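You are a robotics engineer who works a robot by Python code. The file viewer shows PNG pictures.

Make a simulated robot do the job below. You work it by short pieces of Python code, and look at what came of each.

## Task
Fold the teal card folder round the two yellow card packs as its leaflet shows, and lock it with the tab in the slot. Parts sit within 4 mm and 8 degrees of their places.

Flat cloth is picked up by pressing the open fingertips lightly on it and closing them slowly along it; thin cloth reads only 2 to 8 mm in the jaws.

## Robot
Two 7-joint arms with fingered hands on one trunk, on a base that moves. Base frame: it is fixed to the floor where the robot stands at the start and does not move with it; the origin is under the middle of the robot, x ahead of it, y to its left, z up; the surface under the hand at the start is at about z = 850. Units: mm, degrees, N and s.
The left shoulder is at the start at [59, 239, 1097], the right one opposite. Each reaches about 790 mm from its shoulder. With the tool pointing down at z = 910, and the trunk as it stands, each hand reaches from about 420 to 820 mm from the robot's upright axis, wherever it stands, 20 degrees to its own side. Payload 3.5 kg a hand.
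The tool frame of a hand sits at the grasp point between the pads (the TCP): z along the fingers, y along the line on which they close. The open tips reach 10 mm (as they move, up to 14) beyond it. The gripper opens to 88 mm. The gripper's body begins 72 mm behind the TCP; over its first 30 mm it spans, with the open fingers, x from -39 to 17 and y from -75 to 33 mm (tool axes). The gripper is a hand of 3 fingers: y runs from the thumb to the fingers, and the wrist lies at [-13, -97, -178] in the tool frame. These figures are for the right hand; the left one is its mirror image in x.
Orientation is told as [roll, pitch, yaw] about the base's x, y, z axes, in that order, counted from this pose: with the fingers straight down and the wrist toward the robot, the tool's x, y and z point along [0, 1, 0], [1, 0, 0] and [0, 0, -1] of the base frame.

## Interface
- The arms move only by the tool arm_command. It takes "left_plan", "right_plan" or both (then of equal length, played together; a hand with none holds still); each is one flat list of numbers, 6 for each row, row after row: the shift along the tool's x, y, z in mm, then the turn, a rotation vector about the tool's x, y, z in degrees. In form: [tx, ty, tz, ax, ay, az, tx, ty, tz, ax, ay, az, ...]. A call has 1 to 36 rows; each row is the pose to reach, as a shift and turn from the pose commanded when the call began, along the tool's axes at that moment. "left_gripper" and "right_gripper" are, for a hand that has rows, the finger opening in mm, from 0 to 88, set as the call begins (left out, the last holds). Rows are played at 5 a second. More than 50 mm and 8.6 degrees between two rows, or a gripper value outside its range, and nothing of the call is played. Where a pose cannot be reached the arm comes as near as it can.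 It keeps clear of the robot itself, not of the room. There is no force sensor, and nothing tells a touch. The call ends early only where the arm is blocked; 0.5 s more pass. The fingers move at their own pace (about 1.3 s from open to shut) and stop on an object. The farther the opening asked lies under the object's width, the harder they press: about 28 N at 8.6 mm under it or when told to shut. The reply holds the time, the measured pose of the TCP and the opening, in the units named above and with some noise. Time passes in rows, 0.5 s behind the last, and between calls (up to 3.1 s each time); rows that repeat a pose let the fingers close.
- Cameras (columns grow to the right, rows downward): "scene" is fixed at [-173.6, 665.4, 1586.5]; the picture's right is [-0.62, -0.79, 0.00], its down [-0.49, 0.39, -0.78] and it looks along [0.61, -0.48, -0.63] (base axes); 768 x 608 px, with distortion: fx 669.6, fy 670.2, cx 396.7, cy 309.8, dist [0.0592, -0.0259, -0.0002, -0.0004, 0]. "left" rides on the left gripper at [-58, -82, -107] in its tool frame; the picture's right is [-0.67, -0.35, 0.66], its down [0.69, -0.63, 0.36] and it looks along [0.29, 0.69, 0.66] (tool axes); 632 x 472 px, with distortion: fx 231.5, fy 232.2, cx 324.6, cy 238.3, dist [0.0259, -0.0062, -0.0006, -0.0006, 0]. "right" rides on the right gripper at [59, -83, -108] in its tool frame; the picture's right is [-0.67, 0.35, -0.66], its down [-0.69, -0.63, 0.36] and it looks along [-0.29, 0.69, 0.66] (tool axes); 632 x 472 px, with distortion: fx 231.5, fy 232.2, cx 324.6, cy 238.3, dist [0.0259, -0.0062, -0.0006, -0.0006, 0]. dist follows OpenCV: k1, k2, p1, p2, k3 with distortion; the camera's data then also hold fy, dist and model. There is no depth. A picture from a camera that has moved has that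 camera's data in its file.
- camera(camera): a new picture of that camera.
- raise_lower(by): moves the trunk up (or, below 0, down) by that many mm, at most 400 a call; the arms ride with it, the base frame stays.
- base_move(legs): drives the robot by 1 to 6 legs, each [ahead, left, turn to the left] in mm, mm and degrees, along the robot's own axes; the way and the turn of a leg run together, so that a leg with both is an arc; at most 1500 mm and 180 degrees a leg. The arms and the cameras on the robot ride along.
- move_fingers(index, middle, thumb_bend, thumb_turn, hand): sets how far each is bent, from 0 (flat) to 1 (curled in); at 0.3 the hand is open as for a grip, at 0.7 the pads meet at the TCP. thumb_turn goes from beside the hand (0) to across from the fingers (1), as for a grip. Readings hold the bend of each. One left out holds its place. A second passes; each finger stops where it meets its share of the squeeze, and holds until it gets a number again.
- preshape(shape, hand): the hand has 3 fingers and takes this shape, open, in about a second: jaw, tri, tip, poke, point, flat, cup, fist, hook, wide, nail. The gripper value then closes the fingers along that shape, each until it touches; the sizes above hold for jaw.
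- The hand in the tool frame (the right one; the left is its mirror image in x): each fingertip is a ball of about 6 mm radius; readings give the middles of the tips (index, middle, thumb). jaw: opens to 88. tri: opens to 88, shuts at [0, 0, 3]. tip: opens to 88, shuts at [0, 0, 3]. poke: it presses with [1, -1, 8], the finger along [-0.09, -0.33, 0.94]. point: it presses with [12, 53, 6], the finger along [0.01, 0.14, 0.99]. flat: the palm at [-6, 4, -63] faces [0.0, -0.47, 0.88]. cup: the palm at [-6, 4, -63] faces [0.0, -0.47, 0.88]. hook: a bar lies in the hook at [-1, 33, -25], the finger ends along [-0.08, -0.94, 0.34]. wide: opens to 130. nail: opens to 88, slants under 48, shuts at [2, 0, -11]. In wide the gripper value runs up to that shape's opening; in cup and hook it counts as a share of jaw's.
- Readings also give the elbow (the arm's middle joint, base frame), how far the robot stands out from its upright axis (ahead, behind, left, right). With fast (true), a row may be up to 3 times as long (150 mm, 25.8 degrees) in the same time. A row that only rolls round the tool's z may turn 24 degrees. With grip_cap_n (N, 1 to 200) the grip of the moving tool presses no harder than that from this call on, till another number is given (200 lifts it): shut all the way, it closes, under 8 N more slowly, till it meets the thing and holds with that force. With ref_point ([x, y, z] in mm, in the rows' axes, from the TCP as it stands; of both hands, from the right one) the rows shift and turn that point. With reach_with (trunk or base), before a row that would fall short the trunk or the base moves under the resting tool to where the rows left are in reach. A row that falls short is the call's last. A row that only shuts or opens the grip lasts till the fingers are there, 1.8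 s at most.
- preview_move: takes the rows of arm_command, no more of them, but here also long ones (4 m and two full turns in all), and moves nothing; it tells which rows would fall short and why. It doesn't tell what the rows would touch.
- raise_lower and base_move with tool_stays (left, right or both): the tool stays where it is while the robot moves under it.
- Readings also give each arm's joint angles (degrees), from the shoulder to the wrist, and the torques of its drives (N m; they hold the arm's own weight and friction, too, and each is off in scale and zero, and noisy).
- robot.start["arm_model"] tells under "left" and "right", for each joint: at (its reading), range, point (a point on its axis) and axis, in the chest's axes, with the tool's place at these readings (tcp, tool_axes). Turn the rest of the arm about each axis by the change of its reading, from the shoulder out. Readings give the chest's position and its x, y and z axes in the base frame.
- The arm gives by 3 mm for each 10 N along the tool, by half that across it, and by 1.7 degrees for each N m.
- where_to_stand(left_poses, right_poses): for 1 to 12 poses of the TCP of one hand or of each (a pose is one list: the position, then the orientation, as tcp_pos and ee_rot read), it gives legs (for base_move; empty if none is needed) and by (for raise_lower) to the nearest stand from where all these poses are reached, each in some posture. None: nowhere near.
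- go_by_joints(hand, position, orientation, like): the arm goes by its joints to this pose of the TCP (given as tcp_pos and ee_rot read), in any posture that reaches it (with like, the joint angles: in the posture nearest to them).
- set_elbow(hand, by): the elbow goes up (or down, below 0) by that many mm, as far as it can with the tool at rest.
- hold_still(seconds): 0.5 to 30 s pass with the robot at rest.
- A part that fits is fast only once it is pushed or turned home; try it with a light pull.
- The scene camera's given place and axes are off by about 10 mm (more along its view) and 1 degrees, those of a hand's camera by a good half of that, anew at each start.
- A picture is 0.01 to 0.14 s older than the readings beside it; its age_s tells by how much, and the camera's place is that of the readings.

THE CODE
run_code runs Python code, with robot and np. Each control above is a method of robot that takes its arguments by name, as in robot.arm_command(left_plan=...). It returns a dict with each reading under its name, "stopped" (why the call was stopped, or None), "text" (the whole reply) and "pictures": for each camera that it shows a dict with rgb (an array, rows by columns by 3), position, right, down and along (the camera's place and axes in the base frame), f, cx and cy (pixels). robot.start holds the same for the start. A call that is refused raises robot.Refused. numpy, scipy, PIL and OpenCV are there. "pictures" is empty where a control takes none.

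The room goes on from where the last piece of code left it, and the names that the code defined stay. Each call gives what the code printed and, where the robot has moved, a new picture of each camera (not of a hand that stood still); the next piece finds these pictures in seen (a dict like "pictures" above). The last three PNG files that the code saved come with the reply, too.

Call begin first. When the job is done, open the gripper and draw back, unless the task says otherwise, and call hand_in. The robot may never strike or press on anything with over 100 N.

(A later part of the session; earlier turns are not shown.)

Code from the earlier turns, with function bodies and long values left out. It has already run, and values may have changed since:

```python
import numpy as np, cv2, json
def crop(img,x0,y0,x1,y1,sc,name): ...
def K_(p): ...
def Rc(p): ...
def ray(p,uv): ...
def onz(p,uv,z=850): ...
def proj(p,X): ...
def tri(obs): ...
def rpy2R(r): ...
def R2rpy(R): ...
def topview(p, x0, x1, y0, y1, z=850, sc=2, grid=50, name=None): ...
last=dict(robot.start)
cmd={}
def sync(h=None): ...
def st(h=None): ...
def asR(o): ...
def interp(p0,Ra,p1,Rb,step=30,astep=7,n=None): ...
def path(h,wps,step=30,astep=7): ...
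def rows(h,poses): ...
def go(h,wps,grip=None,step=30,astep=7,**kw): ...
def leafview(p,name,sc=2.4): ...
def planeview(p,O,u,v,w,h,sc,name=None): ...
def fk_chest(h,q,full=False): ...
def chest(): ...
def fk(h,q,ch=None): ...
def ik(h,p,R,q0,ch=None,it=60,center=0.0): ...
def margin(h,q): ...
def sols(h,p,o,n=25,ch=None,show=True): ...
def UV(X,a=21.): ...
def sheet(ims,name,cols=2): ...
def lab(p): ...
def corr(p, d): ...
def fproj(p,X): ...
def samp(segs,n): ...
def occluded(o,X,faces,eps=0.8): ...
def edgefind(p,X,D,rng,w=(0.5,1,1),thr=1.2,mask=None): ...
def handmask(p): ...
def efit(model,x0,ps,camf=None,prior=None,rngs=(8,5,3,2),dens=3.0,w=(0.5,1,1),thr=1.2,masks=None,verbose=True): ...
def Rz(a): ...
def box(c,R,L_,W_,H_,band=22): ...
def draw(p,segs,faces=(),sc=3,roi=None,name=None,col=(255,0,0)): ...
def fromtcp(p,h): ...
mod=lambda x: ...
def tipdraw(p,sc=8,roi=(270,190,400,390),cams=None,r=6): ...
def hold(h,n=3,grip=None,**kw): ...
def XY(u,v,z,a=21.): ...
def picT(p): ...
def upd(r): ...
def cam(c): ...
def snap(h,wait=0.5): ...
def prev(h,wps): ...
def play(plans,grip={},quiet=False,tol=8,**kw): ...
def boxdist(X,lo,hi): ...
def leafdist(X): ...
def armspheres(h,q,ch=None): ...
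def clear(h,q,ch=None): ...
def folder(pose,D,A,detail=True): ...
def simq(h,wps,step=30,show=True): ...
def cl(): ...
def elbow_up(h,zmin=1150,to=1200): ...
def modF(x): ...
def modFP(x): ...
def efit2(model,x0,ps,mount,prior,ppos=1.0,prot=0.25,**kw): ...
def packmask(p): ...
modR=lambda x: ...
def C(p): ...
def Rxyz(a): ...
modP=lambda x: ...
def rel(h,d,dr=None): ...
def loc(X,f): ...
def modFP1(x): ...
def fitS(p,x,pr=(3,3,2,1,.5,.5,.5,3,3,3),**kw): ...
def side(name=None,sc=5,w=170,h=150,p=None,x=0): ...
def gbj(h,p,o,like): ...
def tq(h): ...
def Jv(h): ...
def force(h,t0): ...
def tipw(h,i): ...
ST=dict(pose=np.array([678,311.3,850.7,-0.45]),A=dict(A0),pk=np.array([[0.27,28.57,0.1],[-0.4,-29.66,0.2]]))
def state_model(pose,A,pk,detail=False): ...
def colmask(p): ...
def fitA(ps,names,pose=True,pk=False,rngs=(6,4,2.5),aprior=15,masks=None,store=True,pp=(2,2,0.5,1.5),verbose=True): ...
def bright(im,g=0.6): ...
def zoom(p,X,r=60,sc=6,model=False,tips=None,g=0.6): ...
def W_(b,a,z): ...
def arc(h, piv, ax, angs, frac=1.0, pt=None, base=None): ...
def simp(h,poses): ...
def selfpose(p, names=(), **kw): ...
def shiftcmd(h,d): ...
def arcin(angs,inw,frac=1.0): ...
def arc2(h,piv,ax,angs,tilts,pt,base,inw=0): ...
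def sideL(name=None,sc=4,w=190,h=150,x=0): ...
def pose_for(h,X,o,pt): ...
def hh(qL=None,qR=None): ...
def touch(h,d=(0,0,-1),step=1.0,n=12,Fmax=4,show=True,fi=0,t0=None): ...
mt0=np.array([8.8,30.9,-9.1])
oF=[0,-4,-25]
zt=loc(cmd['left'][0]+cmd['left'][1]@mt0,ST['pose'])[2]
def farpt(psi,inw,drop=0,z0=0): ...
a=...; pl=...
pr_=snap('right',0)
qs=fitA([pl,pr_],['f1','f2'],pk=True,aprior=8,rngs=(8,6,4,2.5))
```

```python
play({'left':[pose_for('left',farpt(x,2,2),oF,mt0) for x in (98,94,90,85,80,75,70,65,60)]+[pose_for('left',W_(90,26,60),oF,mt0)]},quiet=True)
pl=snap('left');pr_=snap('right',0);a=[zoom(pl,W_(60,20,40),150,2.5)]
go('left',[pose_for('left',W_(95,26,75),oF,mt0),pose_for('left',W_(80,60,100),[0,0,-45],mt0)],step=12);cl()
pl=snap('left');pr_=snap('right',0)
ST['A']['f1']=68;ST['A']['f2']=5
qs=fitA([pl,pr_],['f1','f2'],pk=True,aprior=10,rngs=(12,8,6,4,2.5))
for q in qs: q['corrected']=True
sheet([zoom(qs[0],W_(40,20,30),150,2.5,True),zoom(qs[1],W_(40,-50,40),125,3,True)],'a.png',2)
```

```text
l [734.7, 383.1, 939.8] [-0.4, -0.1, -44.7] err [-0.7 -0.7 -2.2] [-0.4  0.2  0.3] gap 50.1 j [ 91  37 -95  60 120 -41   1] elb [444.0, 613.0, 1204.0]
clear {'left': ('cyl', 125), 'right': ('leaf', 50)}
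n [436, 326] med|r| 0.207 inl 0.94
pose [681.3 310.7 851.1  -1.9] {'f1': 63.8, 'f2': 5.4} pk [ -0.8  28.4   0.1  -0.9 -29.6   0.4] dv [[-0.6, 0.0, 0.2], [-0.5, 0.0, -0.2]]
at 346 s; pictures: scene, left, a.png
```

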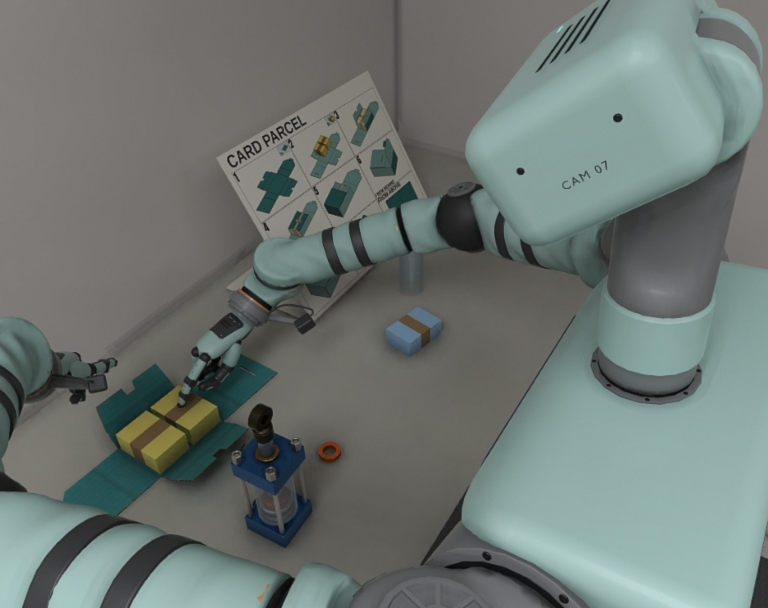

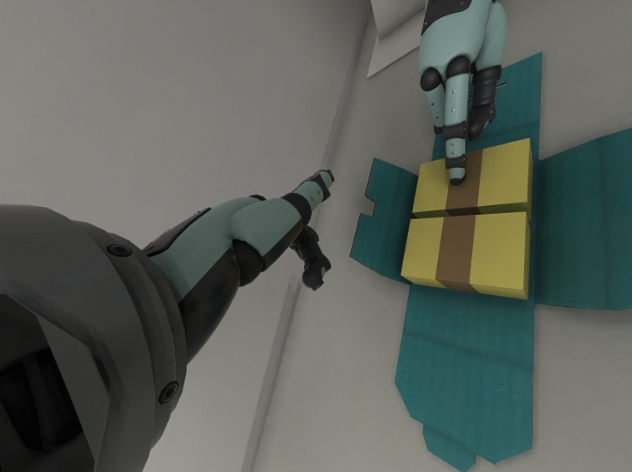

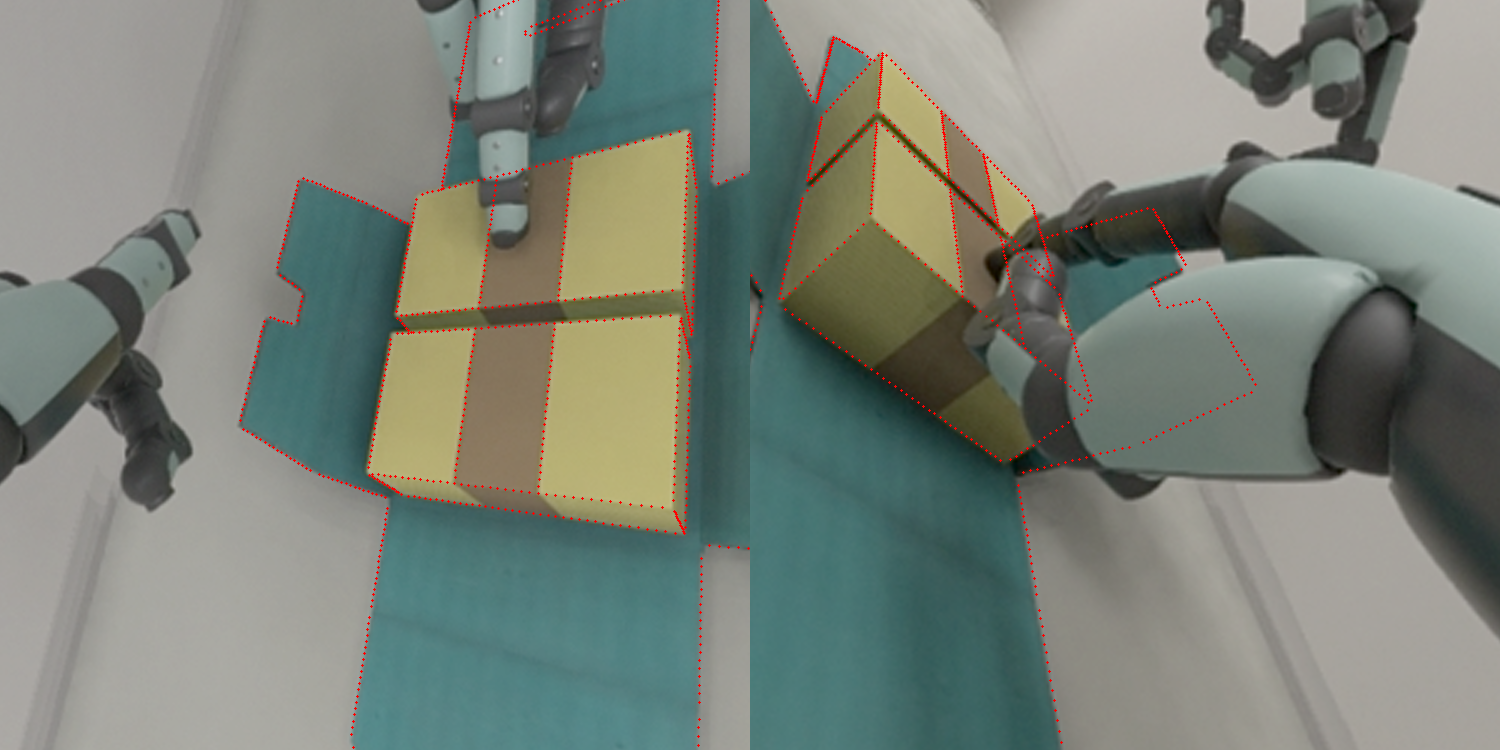

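```python
upd(robot.preshape(shape='point',hand='left'));hold('left',4,quiet=True);print(last['left_fingertips'])
itL=np.array(last['left_fingertips'][0]);oN=[10,-8,-85]
axV=Rz(ST['pose'][3])@[0,1,0];axU=Rz(ST['pose'][3])@[1,0,0]
P1=pose_for('left',W_(-116,28,70),oN,itL);P2=pose_for('left',W_(-116,28,21),oN,itL)
Wp=[([660,430,960],[0,0,-80]),P1,P2]
q,_=simq('left',Wp);print(hh(q));print(P2[0],P2[0]+P2[1]@[-58,-82,-107])
go('left',Wp[:1]);elbow_up('left',1170,1210);go('left',Wp[1:2],step=20);cl()
go('left',Wp[2:],step=10);cl()
pl=snap('left');pr_=snap('right',0);print(last['left_fingertips'],selfpose(pl,['n1','n2']))
sheet([zoom(pl,tipw('left',0),70,5),zoom(pr_,tipw('left',0),70,5)],'a.png')
```

```text
[[-11.9, 52.9, 0.1], [8.4, -6.1, -48.3], [-14.8, 26.2, -23.1]]
 sim left [ 68.  55. -82.  97. 111. -31. -41.] clear ('rods', 29) margin 26 err 0.0
(139, 6, 6)
[573.34517455 395.99532058 866.87769115] [489.70081103 483.5038029  949.8408515 ]
l [659.3, 430.4, 959.6] [0.1, -0.2, -79.5] err [-0.7  0.4 -0.4] [-0.2 -0.1  0.5] gap 0.1 j [ 83  50 -79  73 137 -62 -35] elb [416.0, 683.0, 1191.0]
l [572.3, 394.9, 913.8] [9.7, -8.0, -84.8] err [-1.  -1.1 -2.1] [-0.   0.3  0.2] gap 0.1 j [ 75  59 -82 102 112 -33 -34] elb [383.0, 732.0, 1176.0]
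clear {'left': ('rods', 64), 'right': ('leaf', 51)}
l [571.9, 393.4, 867.1] [9.7, -8.0, -84.8] err [-1.4 -2.6  0.2] [-0.   0.3  0.2] gap 0.1 j [ 69  55 -82  98 110 -31 -39] elb [379.0, 724.0, 1137.0]
clear {'left': ('rods', 29), 'right': ('leaf', 51)}
[[-11.9, 52.9, 0.1], [8.4, -6.1, -48.3], [-14.8, 26.2, -23.1]] (array([680.91282555, 309.64725168, 851.39665212,  -2.34366469,  28.44004252,  -7.89788352]), array([-111.01950444,   80.74372963,   14.51710207]), [array([-115.6,   27. ,   19.8]), array([-112.5,   93.5,   62.2]), array([-126.2,   55.4,   38.3])])
at 354 s; pictures: scene, right, left, a.png
```

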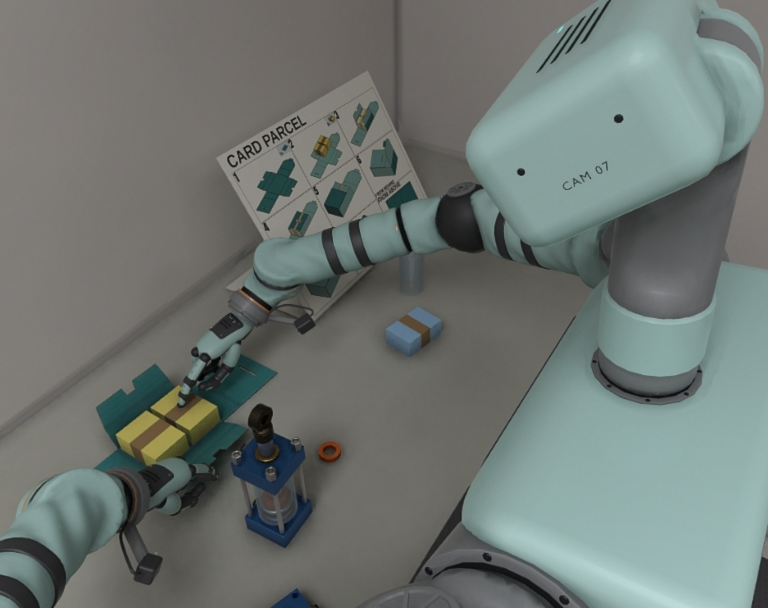

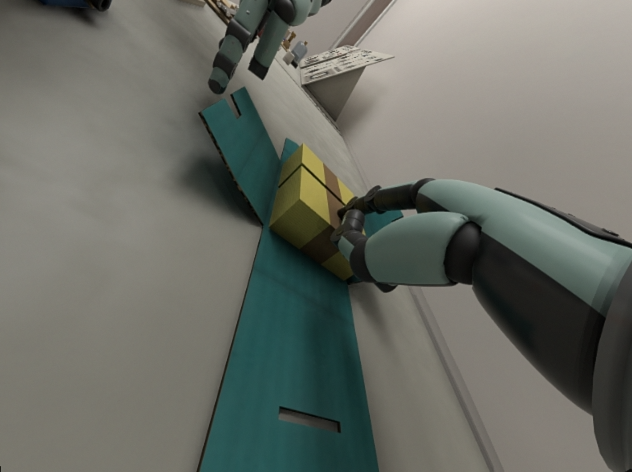

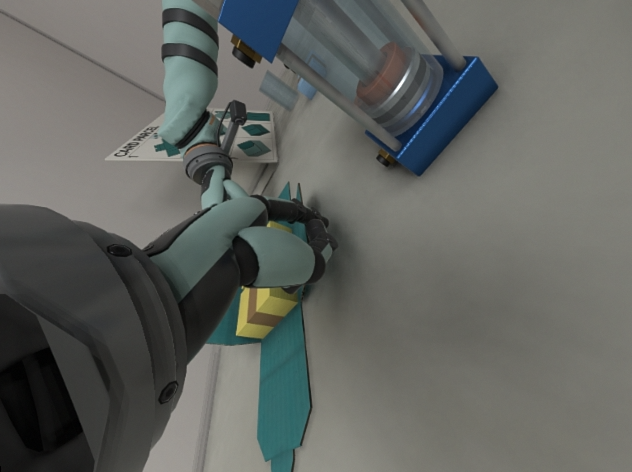

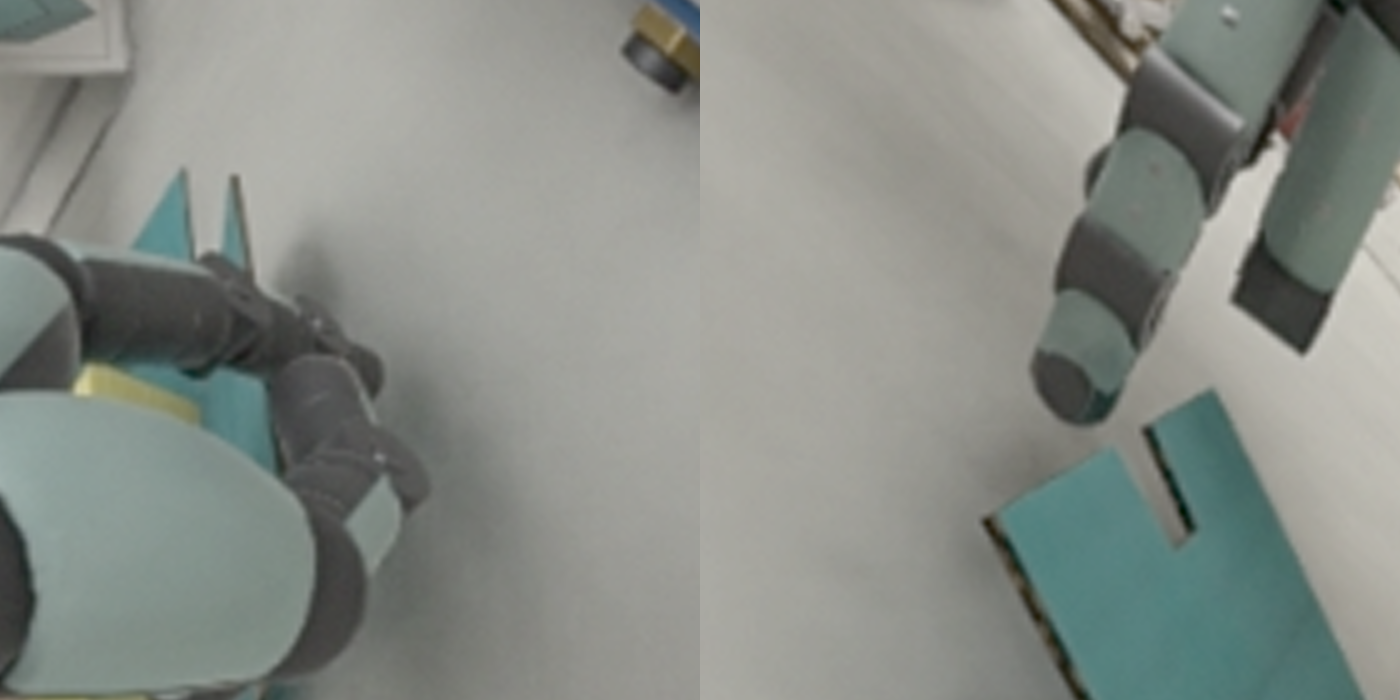

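```python
def nearpt(psi,inw,drop=0):
    r=66.8-inw;return W_(-42.15-r*np.cos(np.radians(psi))-5.6,28,r*np.sin(np.radians(psi))-8-drop)
a=[]
for ps,inw,dr in(([26,26,27,29,32,35],2.5,0),([38,42,46,50],3,0),([54,58,62,66],3,0),([70,74,78,82],2.5,0),([86,90,94,98],2,0)):
    play({'left':[pose_for('left',nearpt(x,inw,dr),oN,itL) for x in ps]},quiet=True)
    hold('left',1,quiet=True);print(ps[-1],last['left_fingertips'][0],loc(tipw('left',0),ST['pose']).round(1),clear('left',last['left_joint angles']),hh());pr_=snap('right',0);a+=[zoom(pr_,W_(-60,-20,40),100,3)]
pl=snap('left');pr_=snap('right',0)
ST['A']['n1']=92;ST['A']['n2']=12
qs=fitA([pl,pr_],['n1','n2'],pk=True,aprior=8,rngs=(10,8,6,4,2.5))
for q in qs: q['corrected']=True
sheet(a+[zoom(qs[1],W_(-60,-20,40),100,3,True)],'a.png',3)
```

```text
35 [-10.6, 51.6, 0.1] [-100.4   29.2   28.3] ('rods', 38) (128, 6, 6)
50 [-10.8, 52.0, 0.1] [-88.9  27.9  40. ] ('rods', 52) (122, 6, 6)
66 [-10.3, 52.7, -0.1] [-75.   28.1  50.4] ('rods', 62) (115, 6, 6)
82 [-11.7, 53.7, -0.7] [-58.5  26.7  55.7] ('rods', 67) (107, 6, 6)
98 [-12.3, 51.6, 0.0] [-41.9  28.6  54.9] ('rods', 70) (102, 6, 6)
n [177, 221] med|r| 0.166 inl 0.9
pose [680.8 310.3 850.9  -1.7] {'n1': 93.8, 'n2': 14.8} pk [  0.5  27.9   1.1   0.6 -29.   -0.9] dv [[-0.4, -0.1, 0.1], [0.2, -0.5, 0.0]]
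at 363 s; pictures: scene, left, a.png
```

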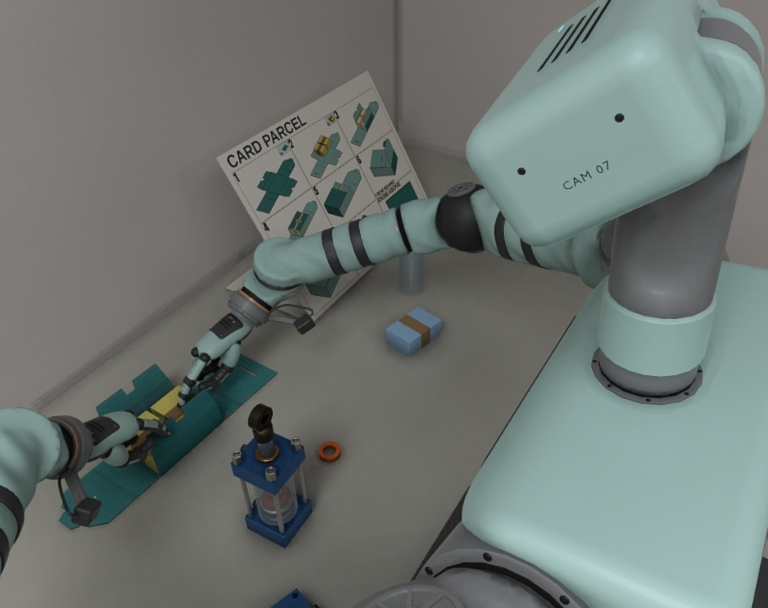

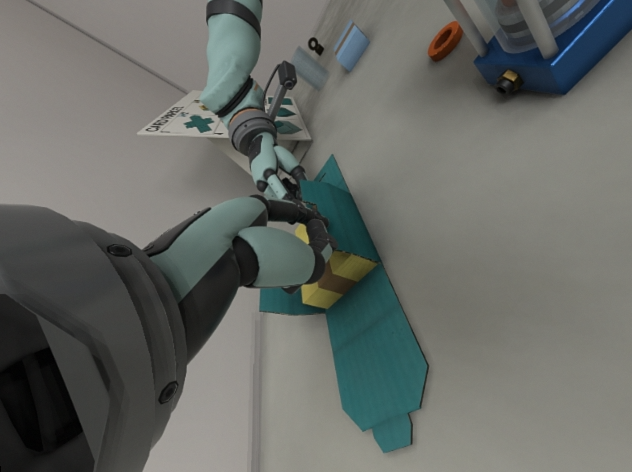

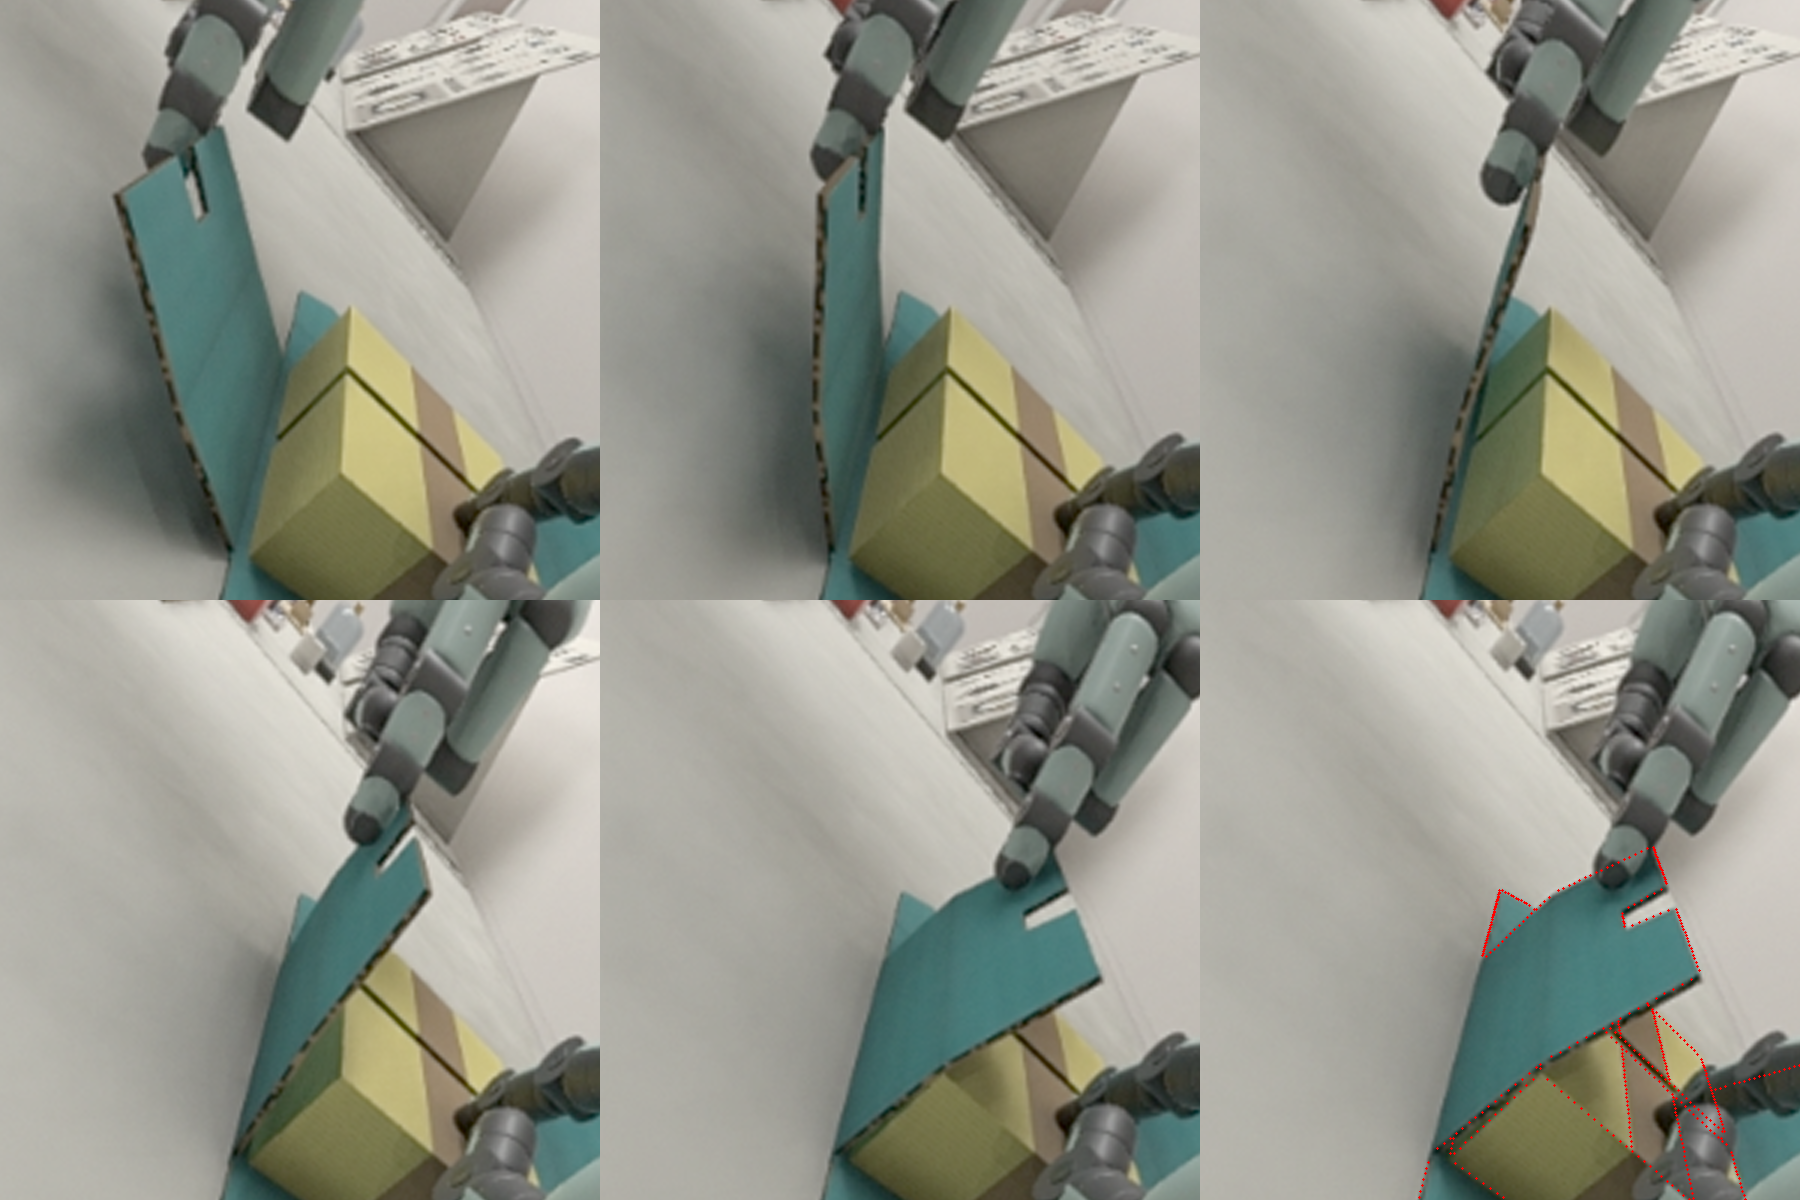

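```python
play({'left':[pose_for('left',nearpt(x,2,0),oN,itL) for x in (94,88,82,76,70,64,58)]+[pose_for('left',W_(-88,28,55),oN,itL),pose_for('left',W_(-88,28,70),oN,itL)]},quiet=True)
oHL=[0,-18,-80]
go('left',[pose_for('left',W_(-85,35,90),oN,itL),pose_for('left',W_(0,35,90),oHL,itL)],step=15);cl()
pl=snap('left');pr_=snap('right',0)
ST['A']['n1']=61;ST['A']['n2']=4;ST['pk']=np.array([[-0.5,28.4,0.1],[-0.8,-29.5,0.3]])
qs=fitA([pl,pr_],['n1','n2','f1','f2'],pk=True,aprior=8,rngs=(8,6,4,2.5))
go('left',[pose_for('left',W_(0,25,42),oHL,itL)],step=12);elbow_up('left',1130,1160);cl()
t0L=touch('left',step=1.5,Fmax=9,show=False);print(force('left',t0L).round(1),loc(tipw('left',0),ST['pose']).round(1))
go('right',[rel('right',[0,0,12]),rel('right',[0,-20,60])],step=12)
```

```text
l [682.4, 396.8, 924.6] [-0.1, -17.9, -79.8] err [-2.4 -0.2 -0.1] [0.1 0.1 0.2] gap 80.5 j [ 70  41 -64  60 145 -60 -55] elb [411.0, 663.0, 1114.0]
clear {'left': ('rods', 63), 'right': ('leaf', 50)}
n [406, 261] med|r| 0.132 inl 0.92
pose [680.8 309.9 851.1  -1.8] {'n1': 65.3, 'n2': -4.5, 'f1': 63.4, 'f2': 5.4} pk [ -0.5  27.9   0.1  -0.5 -29.9   0.4] dv [[0.0, 0.3, 0.1], [-1.2, 0.1, 0.1]]
l [685.1, 386.0, 875.5] [-0.2, -18.1, -79.7] err [ 0.5 -0.5 -1.4] [-0.1  0.2  0.2] gap 80.5 j [ 65  34 -60  52 141 -62 -60] elb [411.0, 637.0, 1083.0]
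 elbow -> [424.0, 640.0, 1114.0] None
clear {'left': ('rods', 52), 'right': ('leaf', 50)}
[-0.2 -0.4 10.1] [-0.9 25.5 33.8]
r [680.1, 206.3, 920.4] [0.0, -18.0, 75.1] err [ 0.1 -2.3 -2.1] [-0.   0.   0.1] gap 80.7 j [ 68  46 -66  68 141 -52 -52] elb [404.0, -74.0, 1117.0]
at 382 s; pictures: scene, right, left
```

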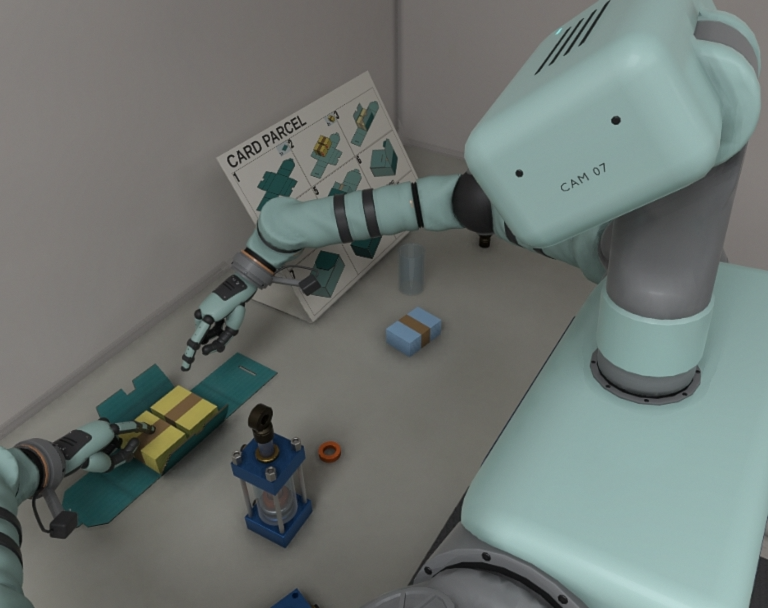

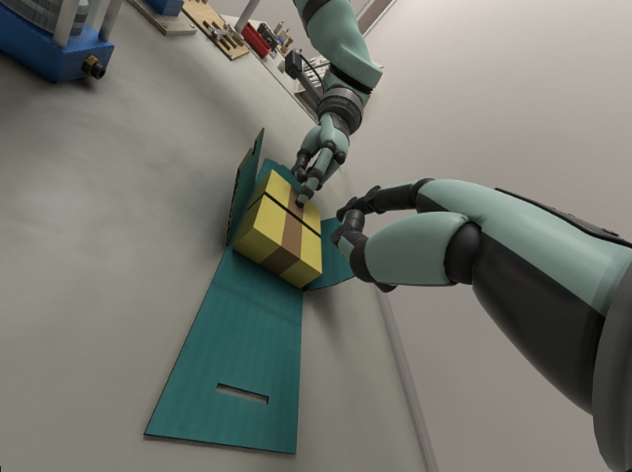

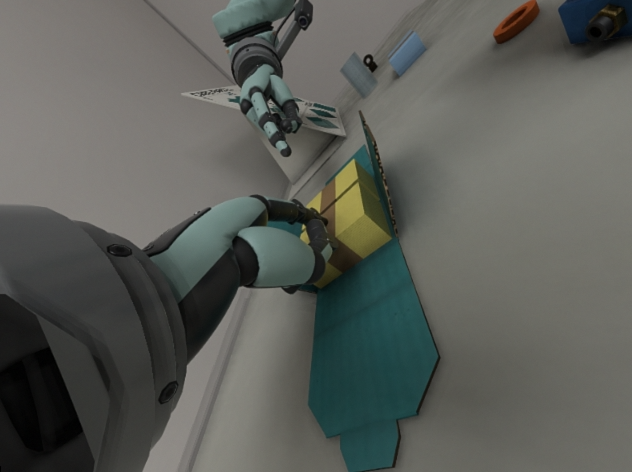

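```python
go('right',[([680,170,930],[0,0,78])],step=15)
upd(robot.preshape(shape='nail',hand='right'));hold('right',7,grip=44,quiet=True)
upd(robot.move_fingers(index=0.95,hand='right'));hold('right',6,quiet=True);print(last['right_fingertips'],last['right_bend'])
sync('right');tt=np.array(last['right_fingertips'][2]);oS=[0,0,80]
axV=Rz(ST['pose'][3])@[0,1,0];axU=Rz(ST['pose'][3])@[1,0,0]
P1=pose_for('right',W_(0,-183,16),oS,tt);q,_=simq('right',[P1])
go('right',[P1],step=12);cl()
pr_=snap('right');print(selfpose(pr_))
sheet([zoom(pr_,tipw('right',2),100,5)],'a.png',1)
```

```text
r [679.4, 169.1, 928.3] [0.1, 0.1, 77.6] err [-0.6 -0.9 -1.7] [-0.1  0.1 -0.4] gap 80.7 j [ 79  47 -76  65 136 -64 -39] elb [417.0, -64.0, 1166.0]
[[4.3, -7.7, -38.6], [-8.7, -3.3, -40.1], [0.7, -28.9, -10.8]] [0.93, 0.93, 0.38, 1.0]
 sim right [ 72.  40. -74.  53. 137. -65. -51.] clear ('leaf', 34) margin 27 err 0.0
r [681.3, 156.7, 857.2] [-0.2, -0.2, 80.1] err [0.6 1.4 0.9] [ 0.2 -0.2  0.1] gap 21.0 j [ 71  41 -72  55 136 -65 -50] elb [420.0, -45.0, 1116.0]
clear {'left': ('rods', 27), 'right': ('leaf', 37)}
(array([680.5489176 , 310.97105498, 851.34685927,  -1.66492263]), array([   6.40659364, -152.81191712,    5.18449766]), [array([   0.2, -162.1,   46. ]), array([  14.4, -157.5,   45.3]), array([   1.5, -181.3,   15.9])])
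at 392 s; pictures: scene, right, a.png
```

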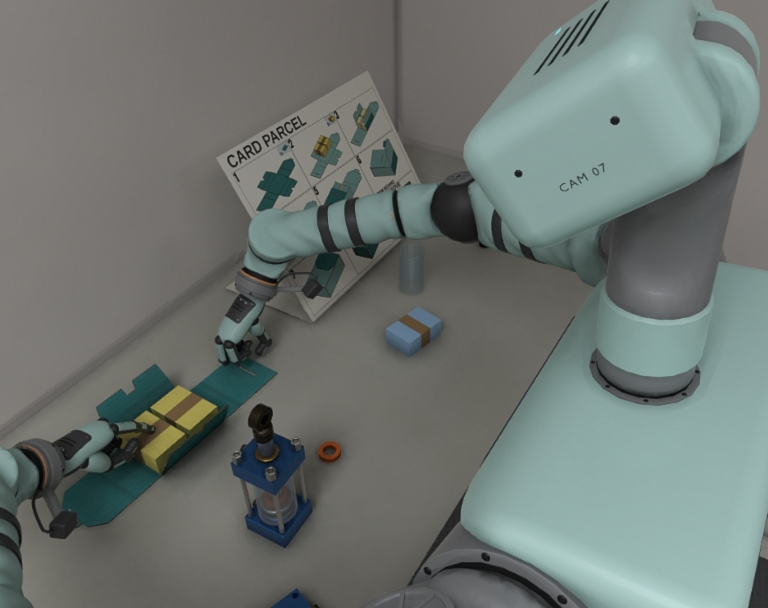

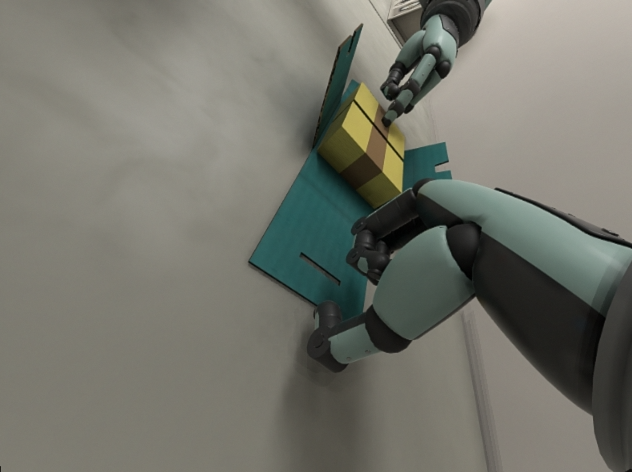

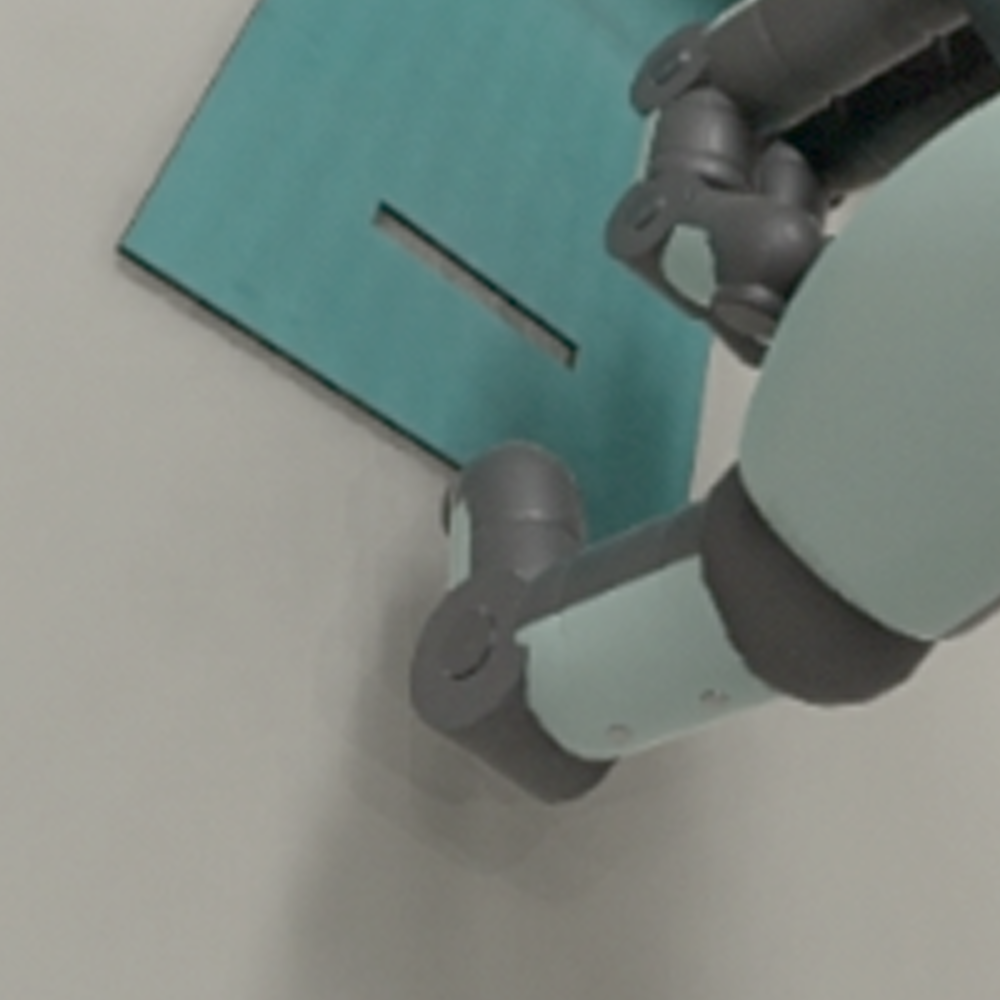

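```python
st('left');elbow_up('left',1110,1125);cl()
go('right',[rel('right',[0,-1.5,-5])],quiet=True)
t0R=touch('right',n=12,Fmax=2.5,fi=2)
print('slide')
t1=touch('right',axV,step=1.0,n=11,Fmax=1.6,fi=2)
pr_=snap('right');print(selfpose(pr_,['k1']))
sheet([zoom(pr_,tipw('right',2),100,4)],'a.png',1)
```

```text
left [684.4, 386.4, 867.0] [-0.4, -19.2, -79.7] gap 0.2 j [66.3, 34.5, -64.4, 50.5, 147.9, -60.0, -64.6] elb [411.0, 637.0, 1082.0]
 elbow -> [419.0, 638.0, 1102.0] None
clear {'left': ('rods', 40), 'right': ('leaf', 37)}
[   0.  -184.5    9. ] [   0.9 -183.1    7.9] [0.7, -28.9, -10.8] [-0.1  0.3 -0.2]
[   0.  -184.5    8. ] [   0.9 -182.9    8. ] [0.7, -28.9, -10.8] [-0.2 -0.2  0.4]
[   0.  -184.5    7. ] [   1.7 -182.7    7. ] [0.7, -28.9, -10.8] [-0.1  0.   0.1]
[   0.  -184.5    6. ] [   0.8 -184.4    7.5] [0.7, -28.9, -10.8] [ 0.   0.1 -0.1]
[   0.  -184.5    5. ] [   0.2 -183.9    6.4] [0.7, -28.9, -10.8] [-0.4 -0.3  1.2]
[   0.  -184.5    4. ] [  -0.1 -184.     6.3] [0.7, -28.9, -10.8] [ 0.2 -0.4  2.7]
slide
[   0.  -182.5    4. ] [   1.  -181.7    5.7] [0.7, -28.9, -10.8] [ 0.4 -0.4  0.3]
[   0.  -181.5    4. ] [   0.5 -182.1    5.5] [0.7, -28.9, -10.8] [ 0.2 -0.1  0. ]
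[   0.  -180.5    4. ] [   0.9 -178.7    5.6] [0.7, -28.9, -10.8] [ 0.7  0.1 -0.1]
[   0.  -179.5    4. ] [   2.7 -178.2    6.3] [0.7, -28.9, -10.8] [ 0.7 -0.1 -0.2]
[   0.  -178.5    4. ] [   1.  -177.1    6.6] [0.7, -28.9, -10.8] [ 0.   0.1 -0.1]
[   0.  -177.5    4. ] [   1.8 -176.5    5.9] [0.7, -28.9, -10.8] [ 0.9  0.1 -0.4]
[   0.  -176.5    4. ] [   1.9 -176.1    5.5] [0.7, -28.9, -10.8] [ 0.1 -0.3 -0. ]
[   0.  -175.5    4. ] [   1.9 -175.5    6.2] [0.7, -28.9, -10.8] [-0.1 -0.6  0.1]
[   0.  -174.5    4. ] [   2.4 -174.4    5.7] [0.7, -28.9, -10.8] [ 0.1 -1.7  0.4]
(array([681.21612534, 310.6252713 , 851.32049734,  -1.59051367,  -0.23006776]), array([   8.1101077 , -147.08916696,   -4.87004659]), [array([   1.8, -156.1,   36. ]), array([  16.1, -151.6,   35.3]), array([   3.2, -175.6,    5.9])])
at 409 s; pictures: scene, right, left, a.png
```

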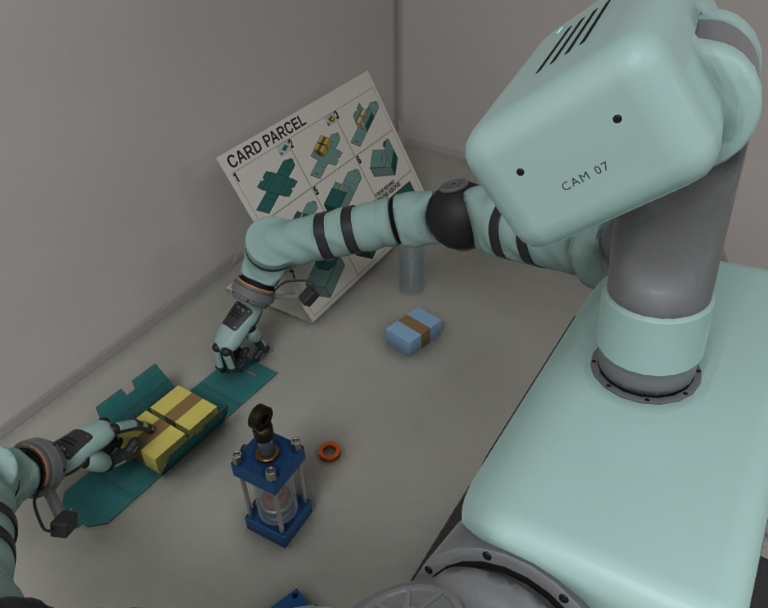

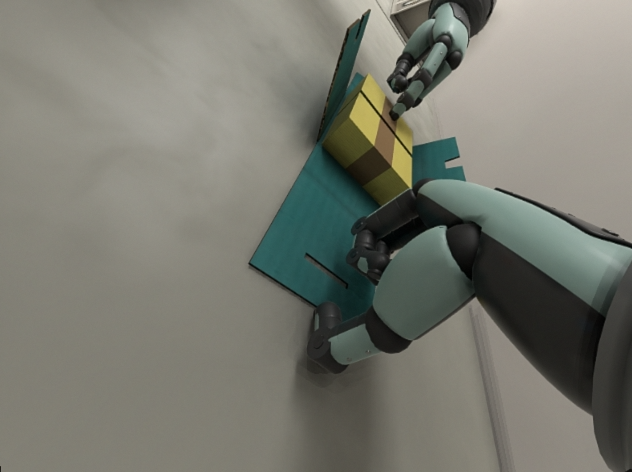

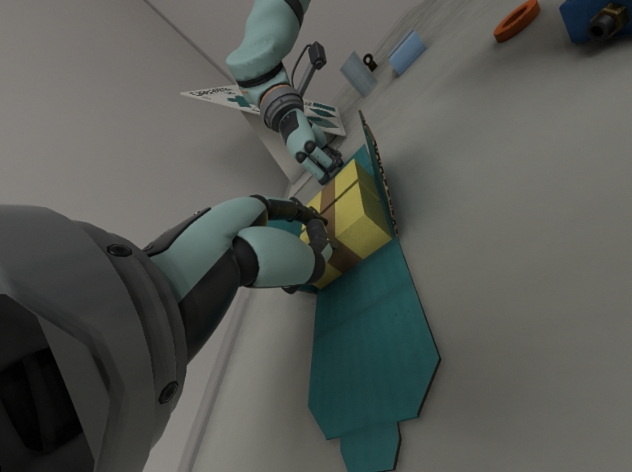

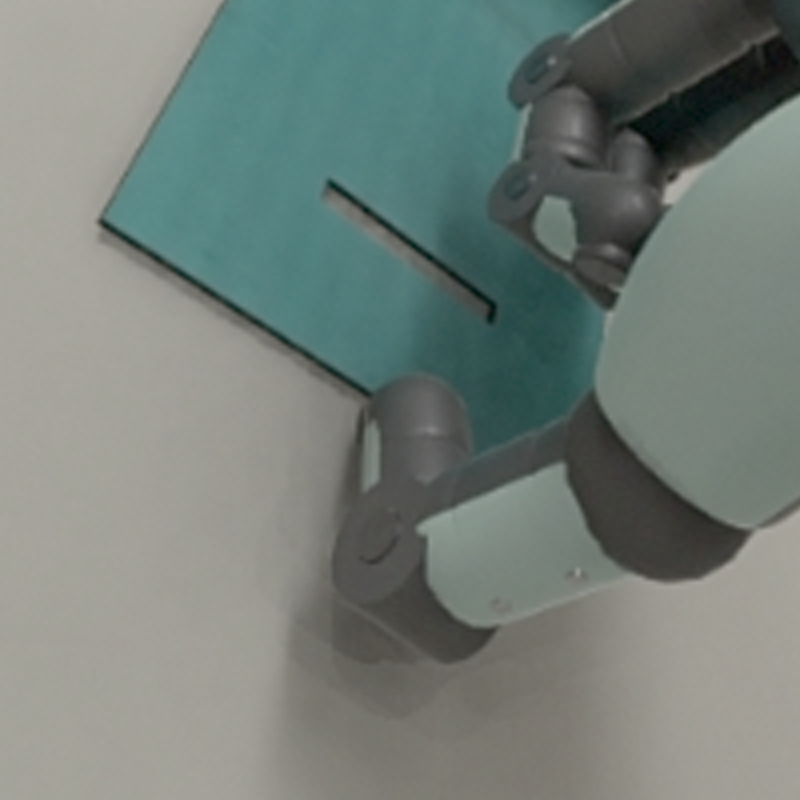

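```python
pivK=W_(0,-57.5,-0.7);b3=(cmd['right'][0]+[0,0,1.6],cmd['right'][1])
for o in simp('right',arc2('right',pivK,-axU,[10,20,30,40],[9,18,25,30],tt,b3)): print(o)
def tealat(p,uv): 
    l=lab(p)[uv[1]-3:uv[1]+4,uv[0]-3:uv[0]+4].mean((0,1));return l[1]<-9
a=[];inw=0.3;ang=0
while ang<42:
    angs=[ang+1.5,ang+3];ang+=3;inw+=0.2 if ang>6 else 0
    play({'right':arc2('right',pivK,-axU,angs,[np.interp(x,[0,20,30,42],[0,18,25,30]) for x in angs],tt,b3,inw)},quiet=True)
    pr_=snap('right');c=clear('right',last['right_joint angles']);on=tealat(pr_,(262,262))
    print(ang,round(inw,1),last['right_fingertips'][2],force('right',t1).round(1),c,on,np.round(last['right_joint angles']))
    if ang%6==0 or not on: a+=[cv2.resize(bright(pr_['rgb'][170:380,220:430]),None,fx=2,fy=2,interpolation=cv2.INTER_CUBIC)]
    if not on or c[1]<15: break
sheet(a,'a.png',4)
```

```text
([77, 38, -79, 54, 129, -66, -41], np.float64(0.1), ('leaf', 62))
([82, 36, -85, 55, 126, -69, -31], np.float64(0.1), ('leaf', 95))
([87, 33, -89, 54, 124, -74, -25], np.float64(0.0), ('leaf', 124))
([90, 29, -91, 52, 124, -78, -20], np.float64(0.0), ('table', 143))
3 0.3 [0.4, -30.8, -11.1] [-0.2 -1.6 -2.8] ('leaf', 40) True [ 72.  38. -73.  53. 133. -65. -49.]
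6 0.3 [0.4, -30.8, -11.1] [-0.4 -1.1 -3. ] ('leaf', 49) True [ 75.  39. -78.  54. 133. -64. -46.]
9 0.5 [0.4, -30.8, -11.1] [-0.5 -1.1 -3.2] ('leaf', 59) True [ 77.  39. -79.  56. 131. -64. -43.]
12 0.7 [0.4, -30.8, -11.1] [-0.5 -1.4 -3.1] ('leaf', 67) True [ 78.  38. -81.  56. 130. -66. -40.]
15 0.9 [0.4, -30.8, -11.1] [-0.5 -1.  -2.9] ('leaf', 77) True [ 80.  38. -83.  56. 128. -66. -36.]
18 1.1 [-1.3, -30.3, -10.9] [ 0.  -1.9 -3.1] ('leaf', 87) True [ 82.  37. -84.  57. 127. -67. -33.]
21 1.3 [-1.3, -30.3, -10.9] [-0.2 -1.8 -2.6] ('leaf', 97) True [ 83.  37. -86.  58. 125. -68. -31.]
24 1.5 [-0.1, -28.8, -11.3] [-0.4  0.8 -3.5] ('leaf', 107) True [ 85.  36. -87.  57. 125. -70. -29.]
27 1.7 [-0.1, -28.8, -11.3] [-0.6  0.7 -3.4] ('leaf', 116) True [ 86.  35. -88.  57. 124. -71. -26.]
30 1.9 [-0.1, -28.8, -11.3] [-0.7  0.7 -3.6] ('leaf', 124) True [ 87.  34. -89.  57. 124. -72. -24.]
33 2.1 [-0.1, -28.8, -11.3] [-0.6  0.9 -3.9] ('leaf', 131) True [ 88.  33. -90.  56. 124. -74. -23.]
36 2.3 [-0.1, -28.8, -11.3] [-0.6  0.7 -3.9] ('leaf', 137) True [ 89.  32. -90.  56. 124. -75. -22.]
39 2.5 [-0.1, -28.8, -11.3] [-0.7  0.8 -4. ] ('table', 142) True [ 90.  31. -91.  55. 124. -76. -20.]
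42 2.7 [-0.1, -28.8, -11.3] [-0.7  0.7 -4.1] ('wall', 146) True [ 91.  30. -91.  54. 124. -78. -20.]
at 427 s; pictures: scene, right, a.png
```

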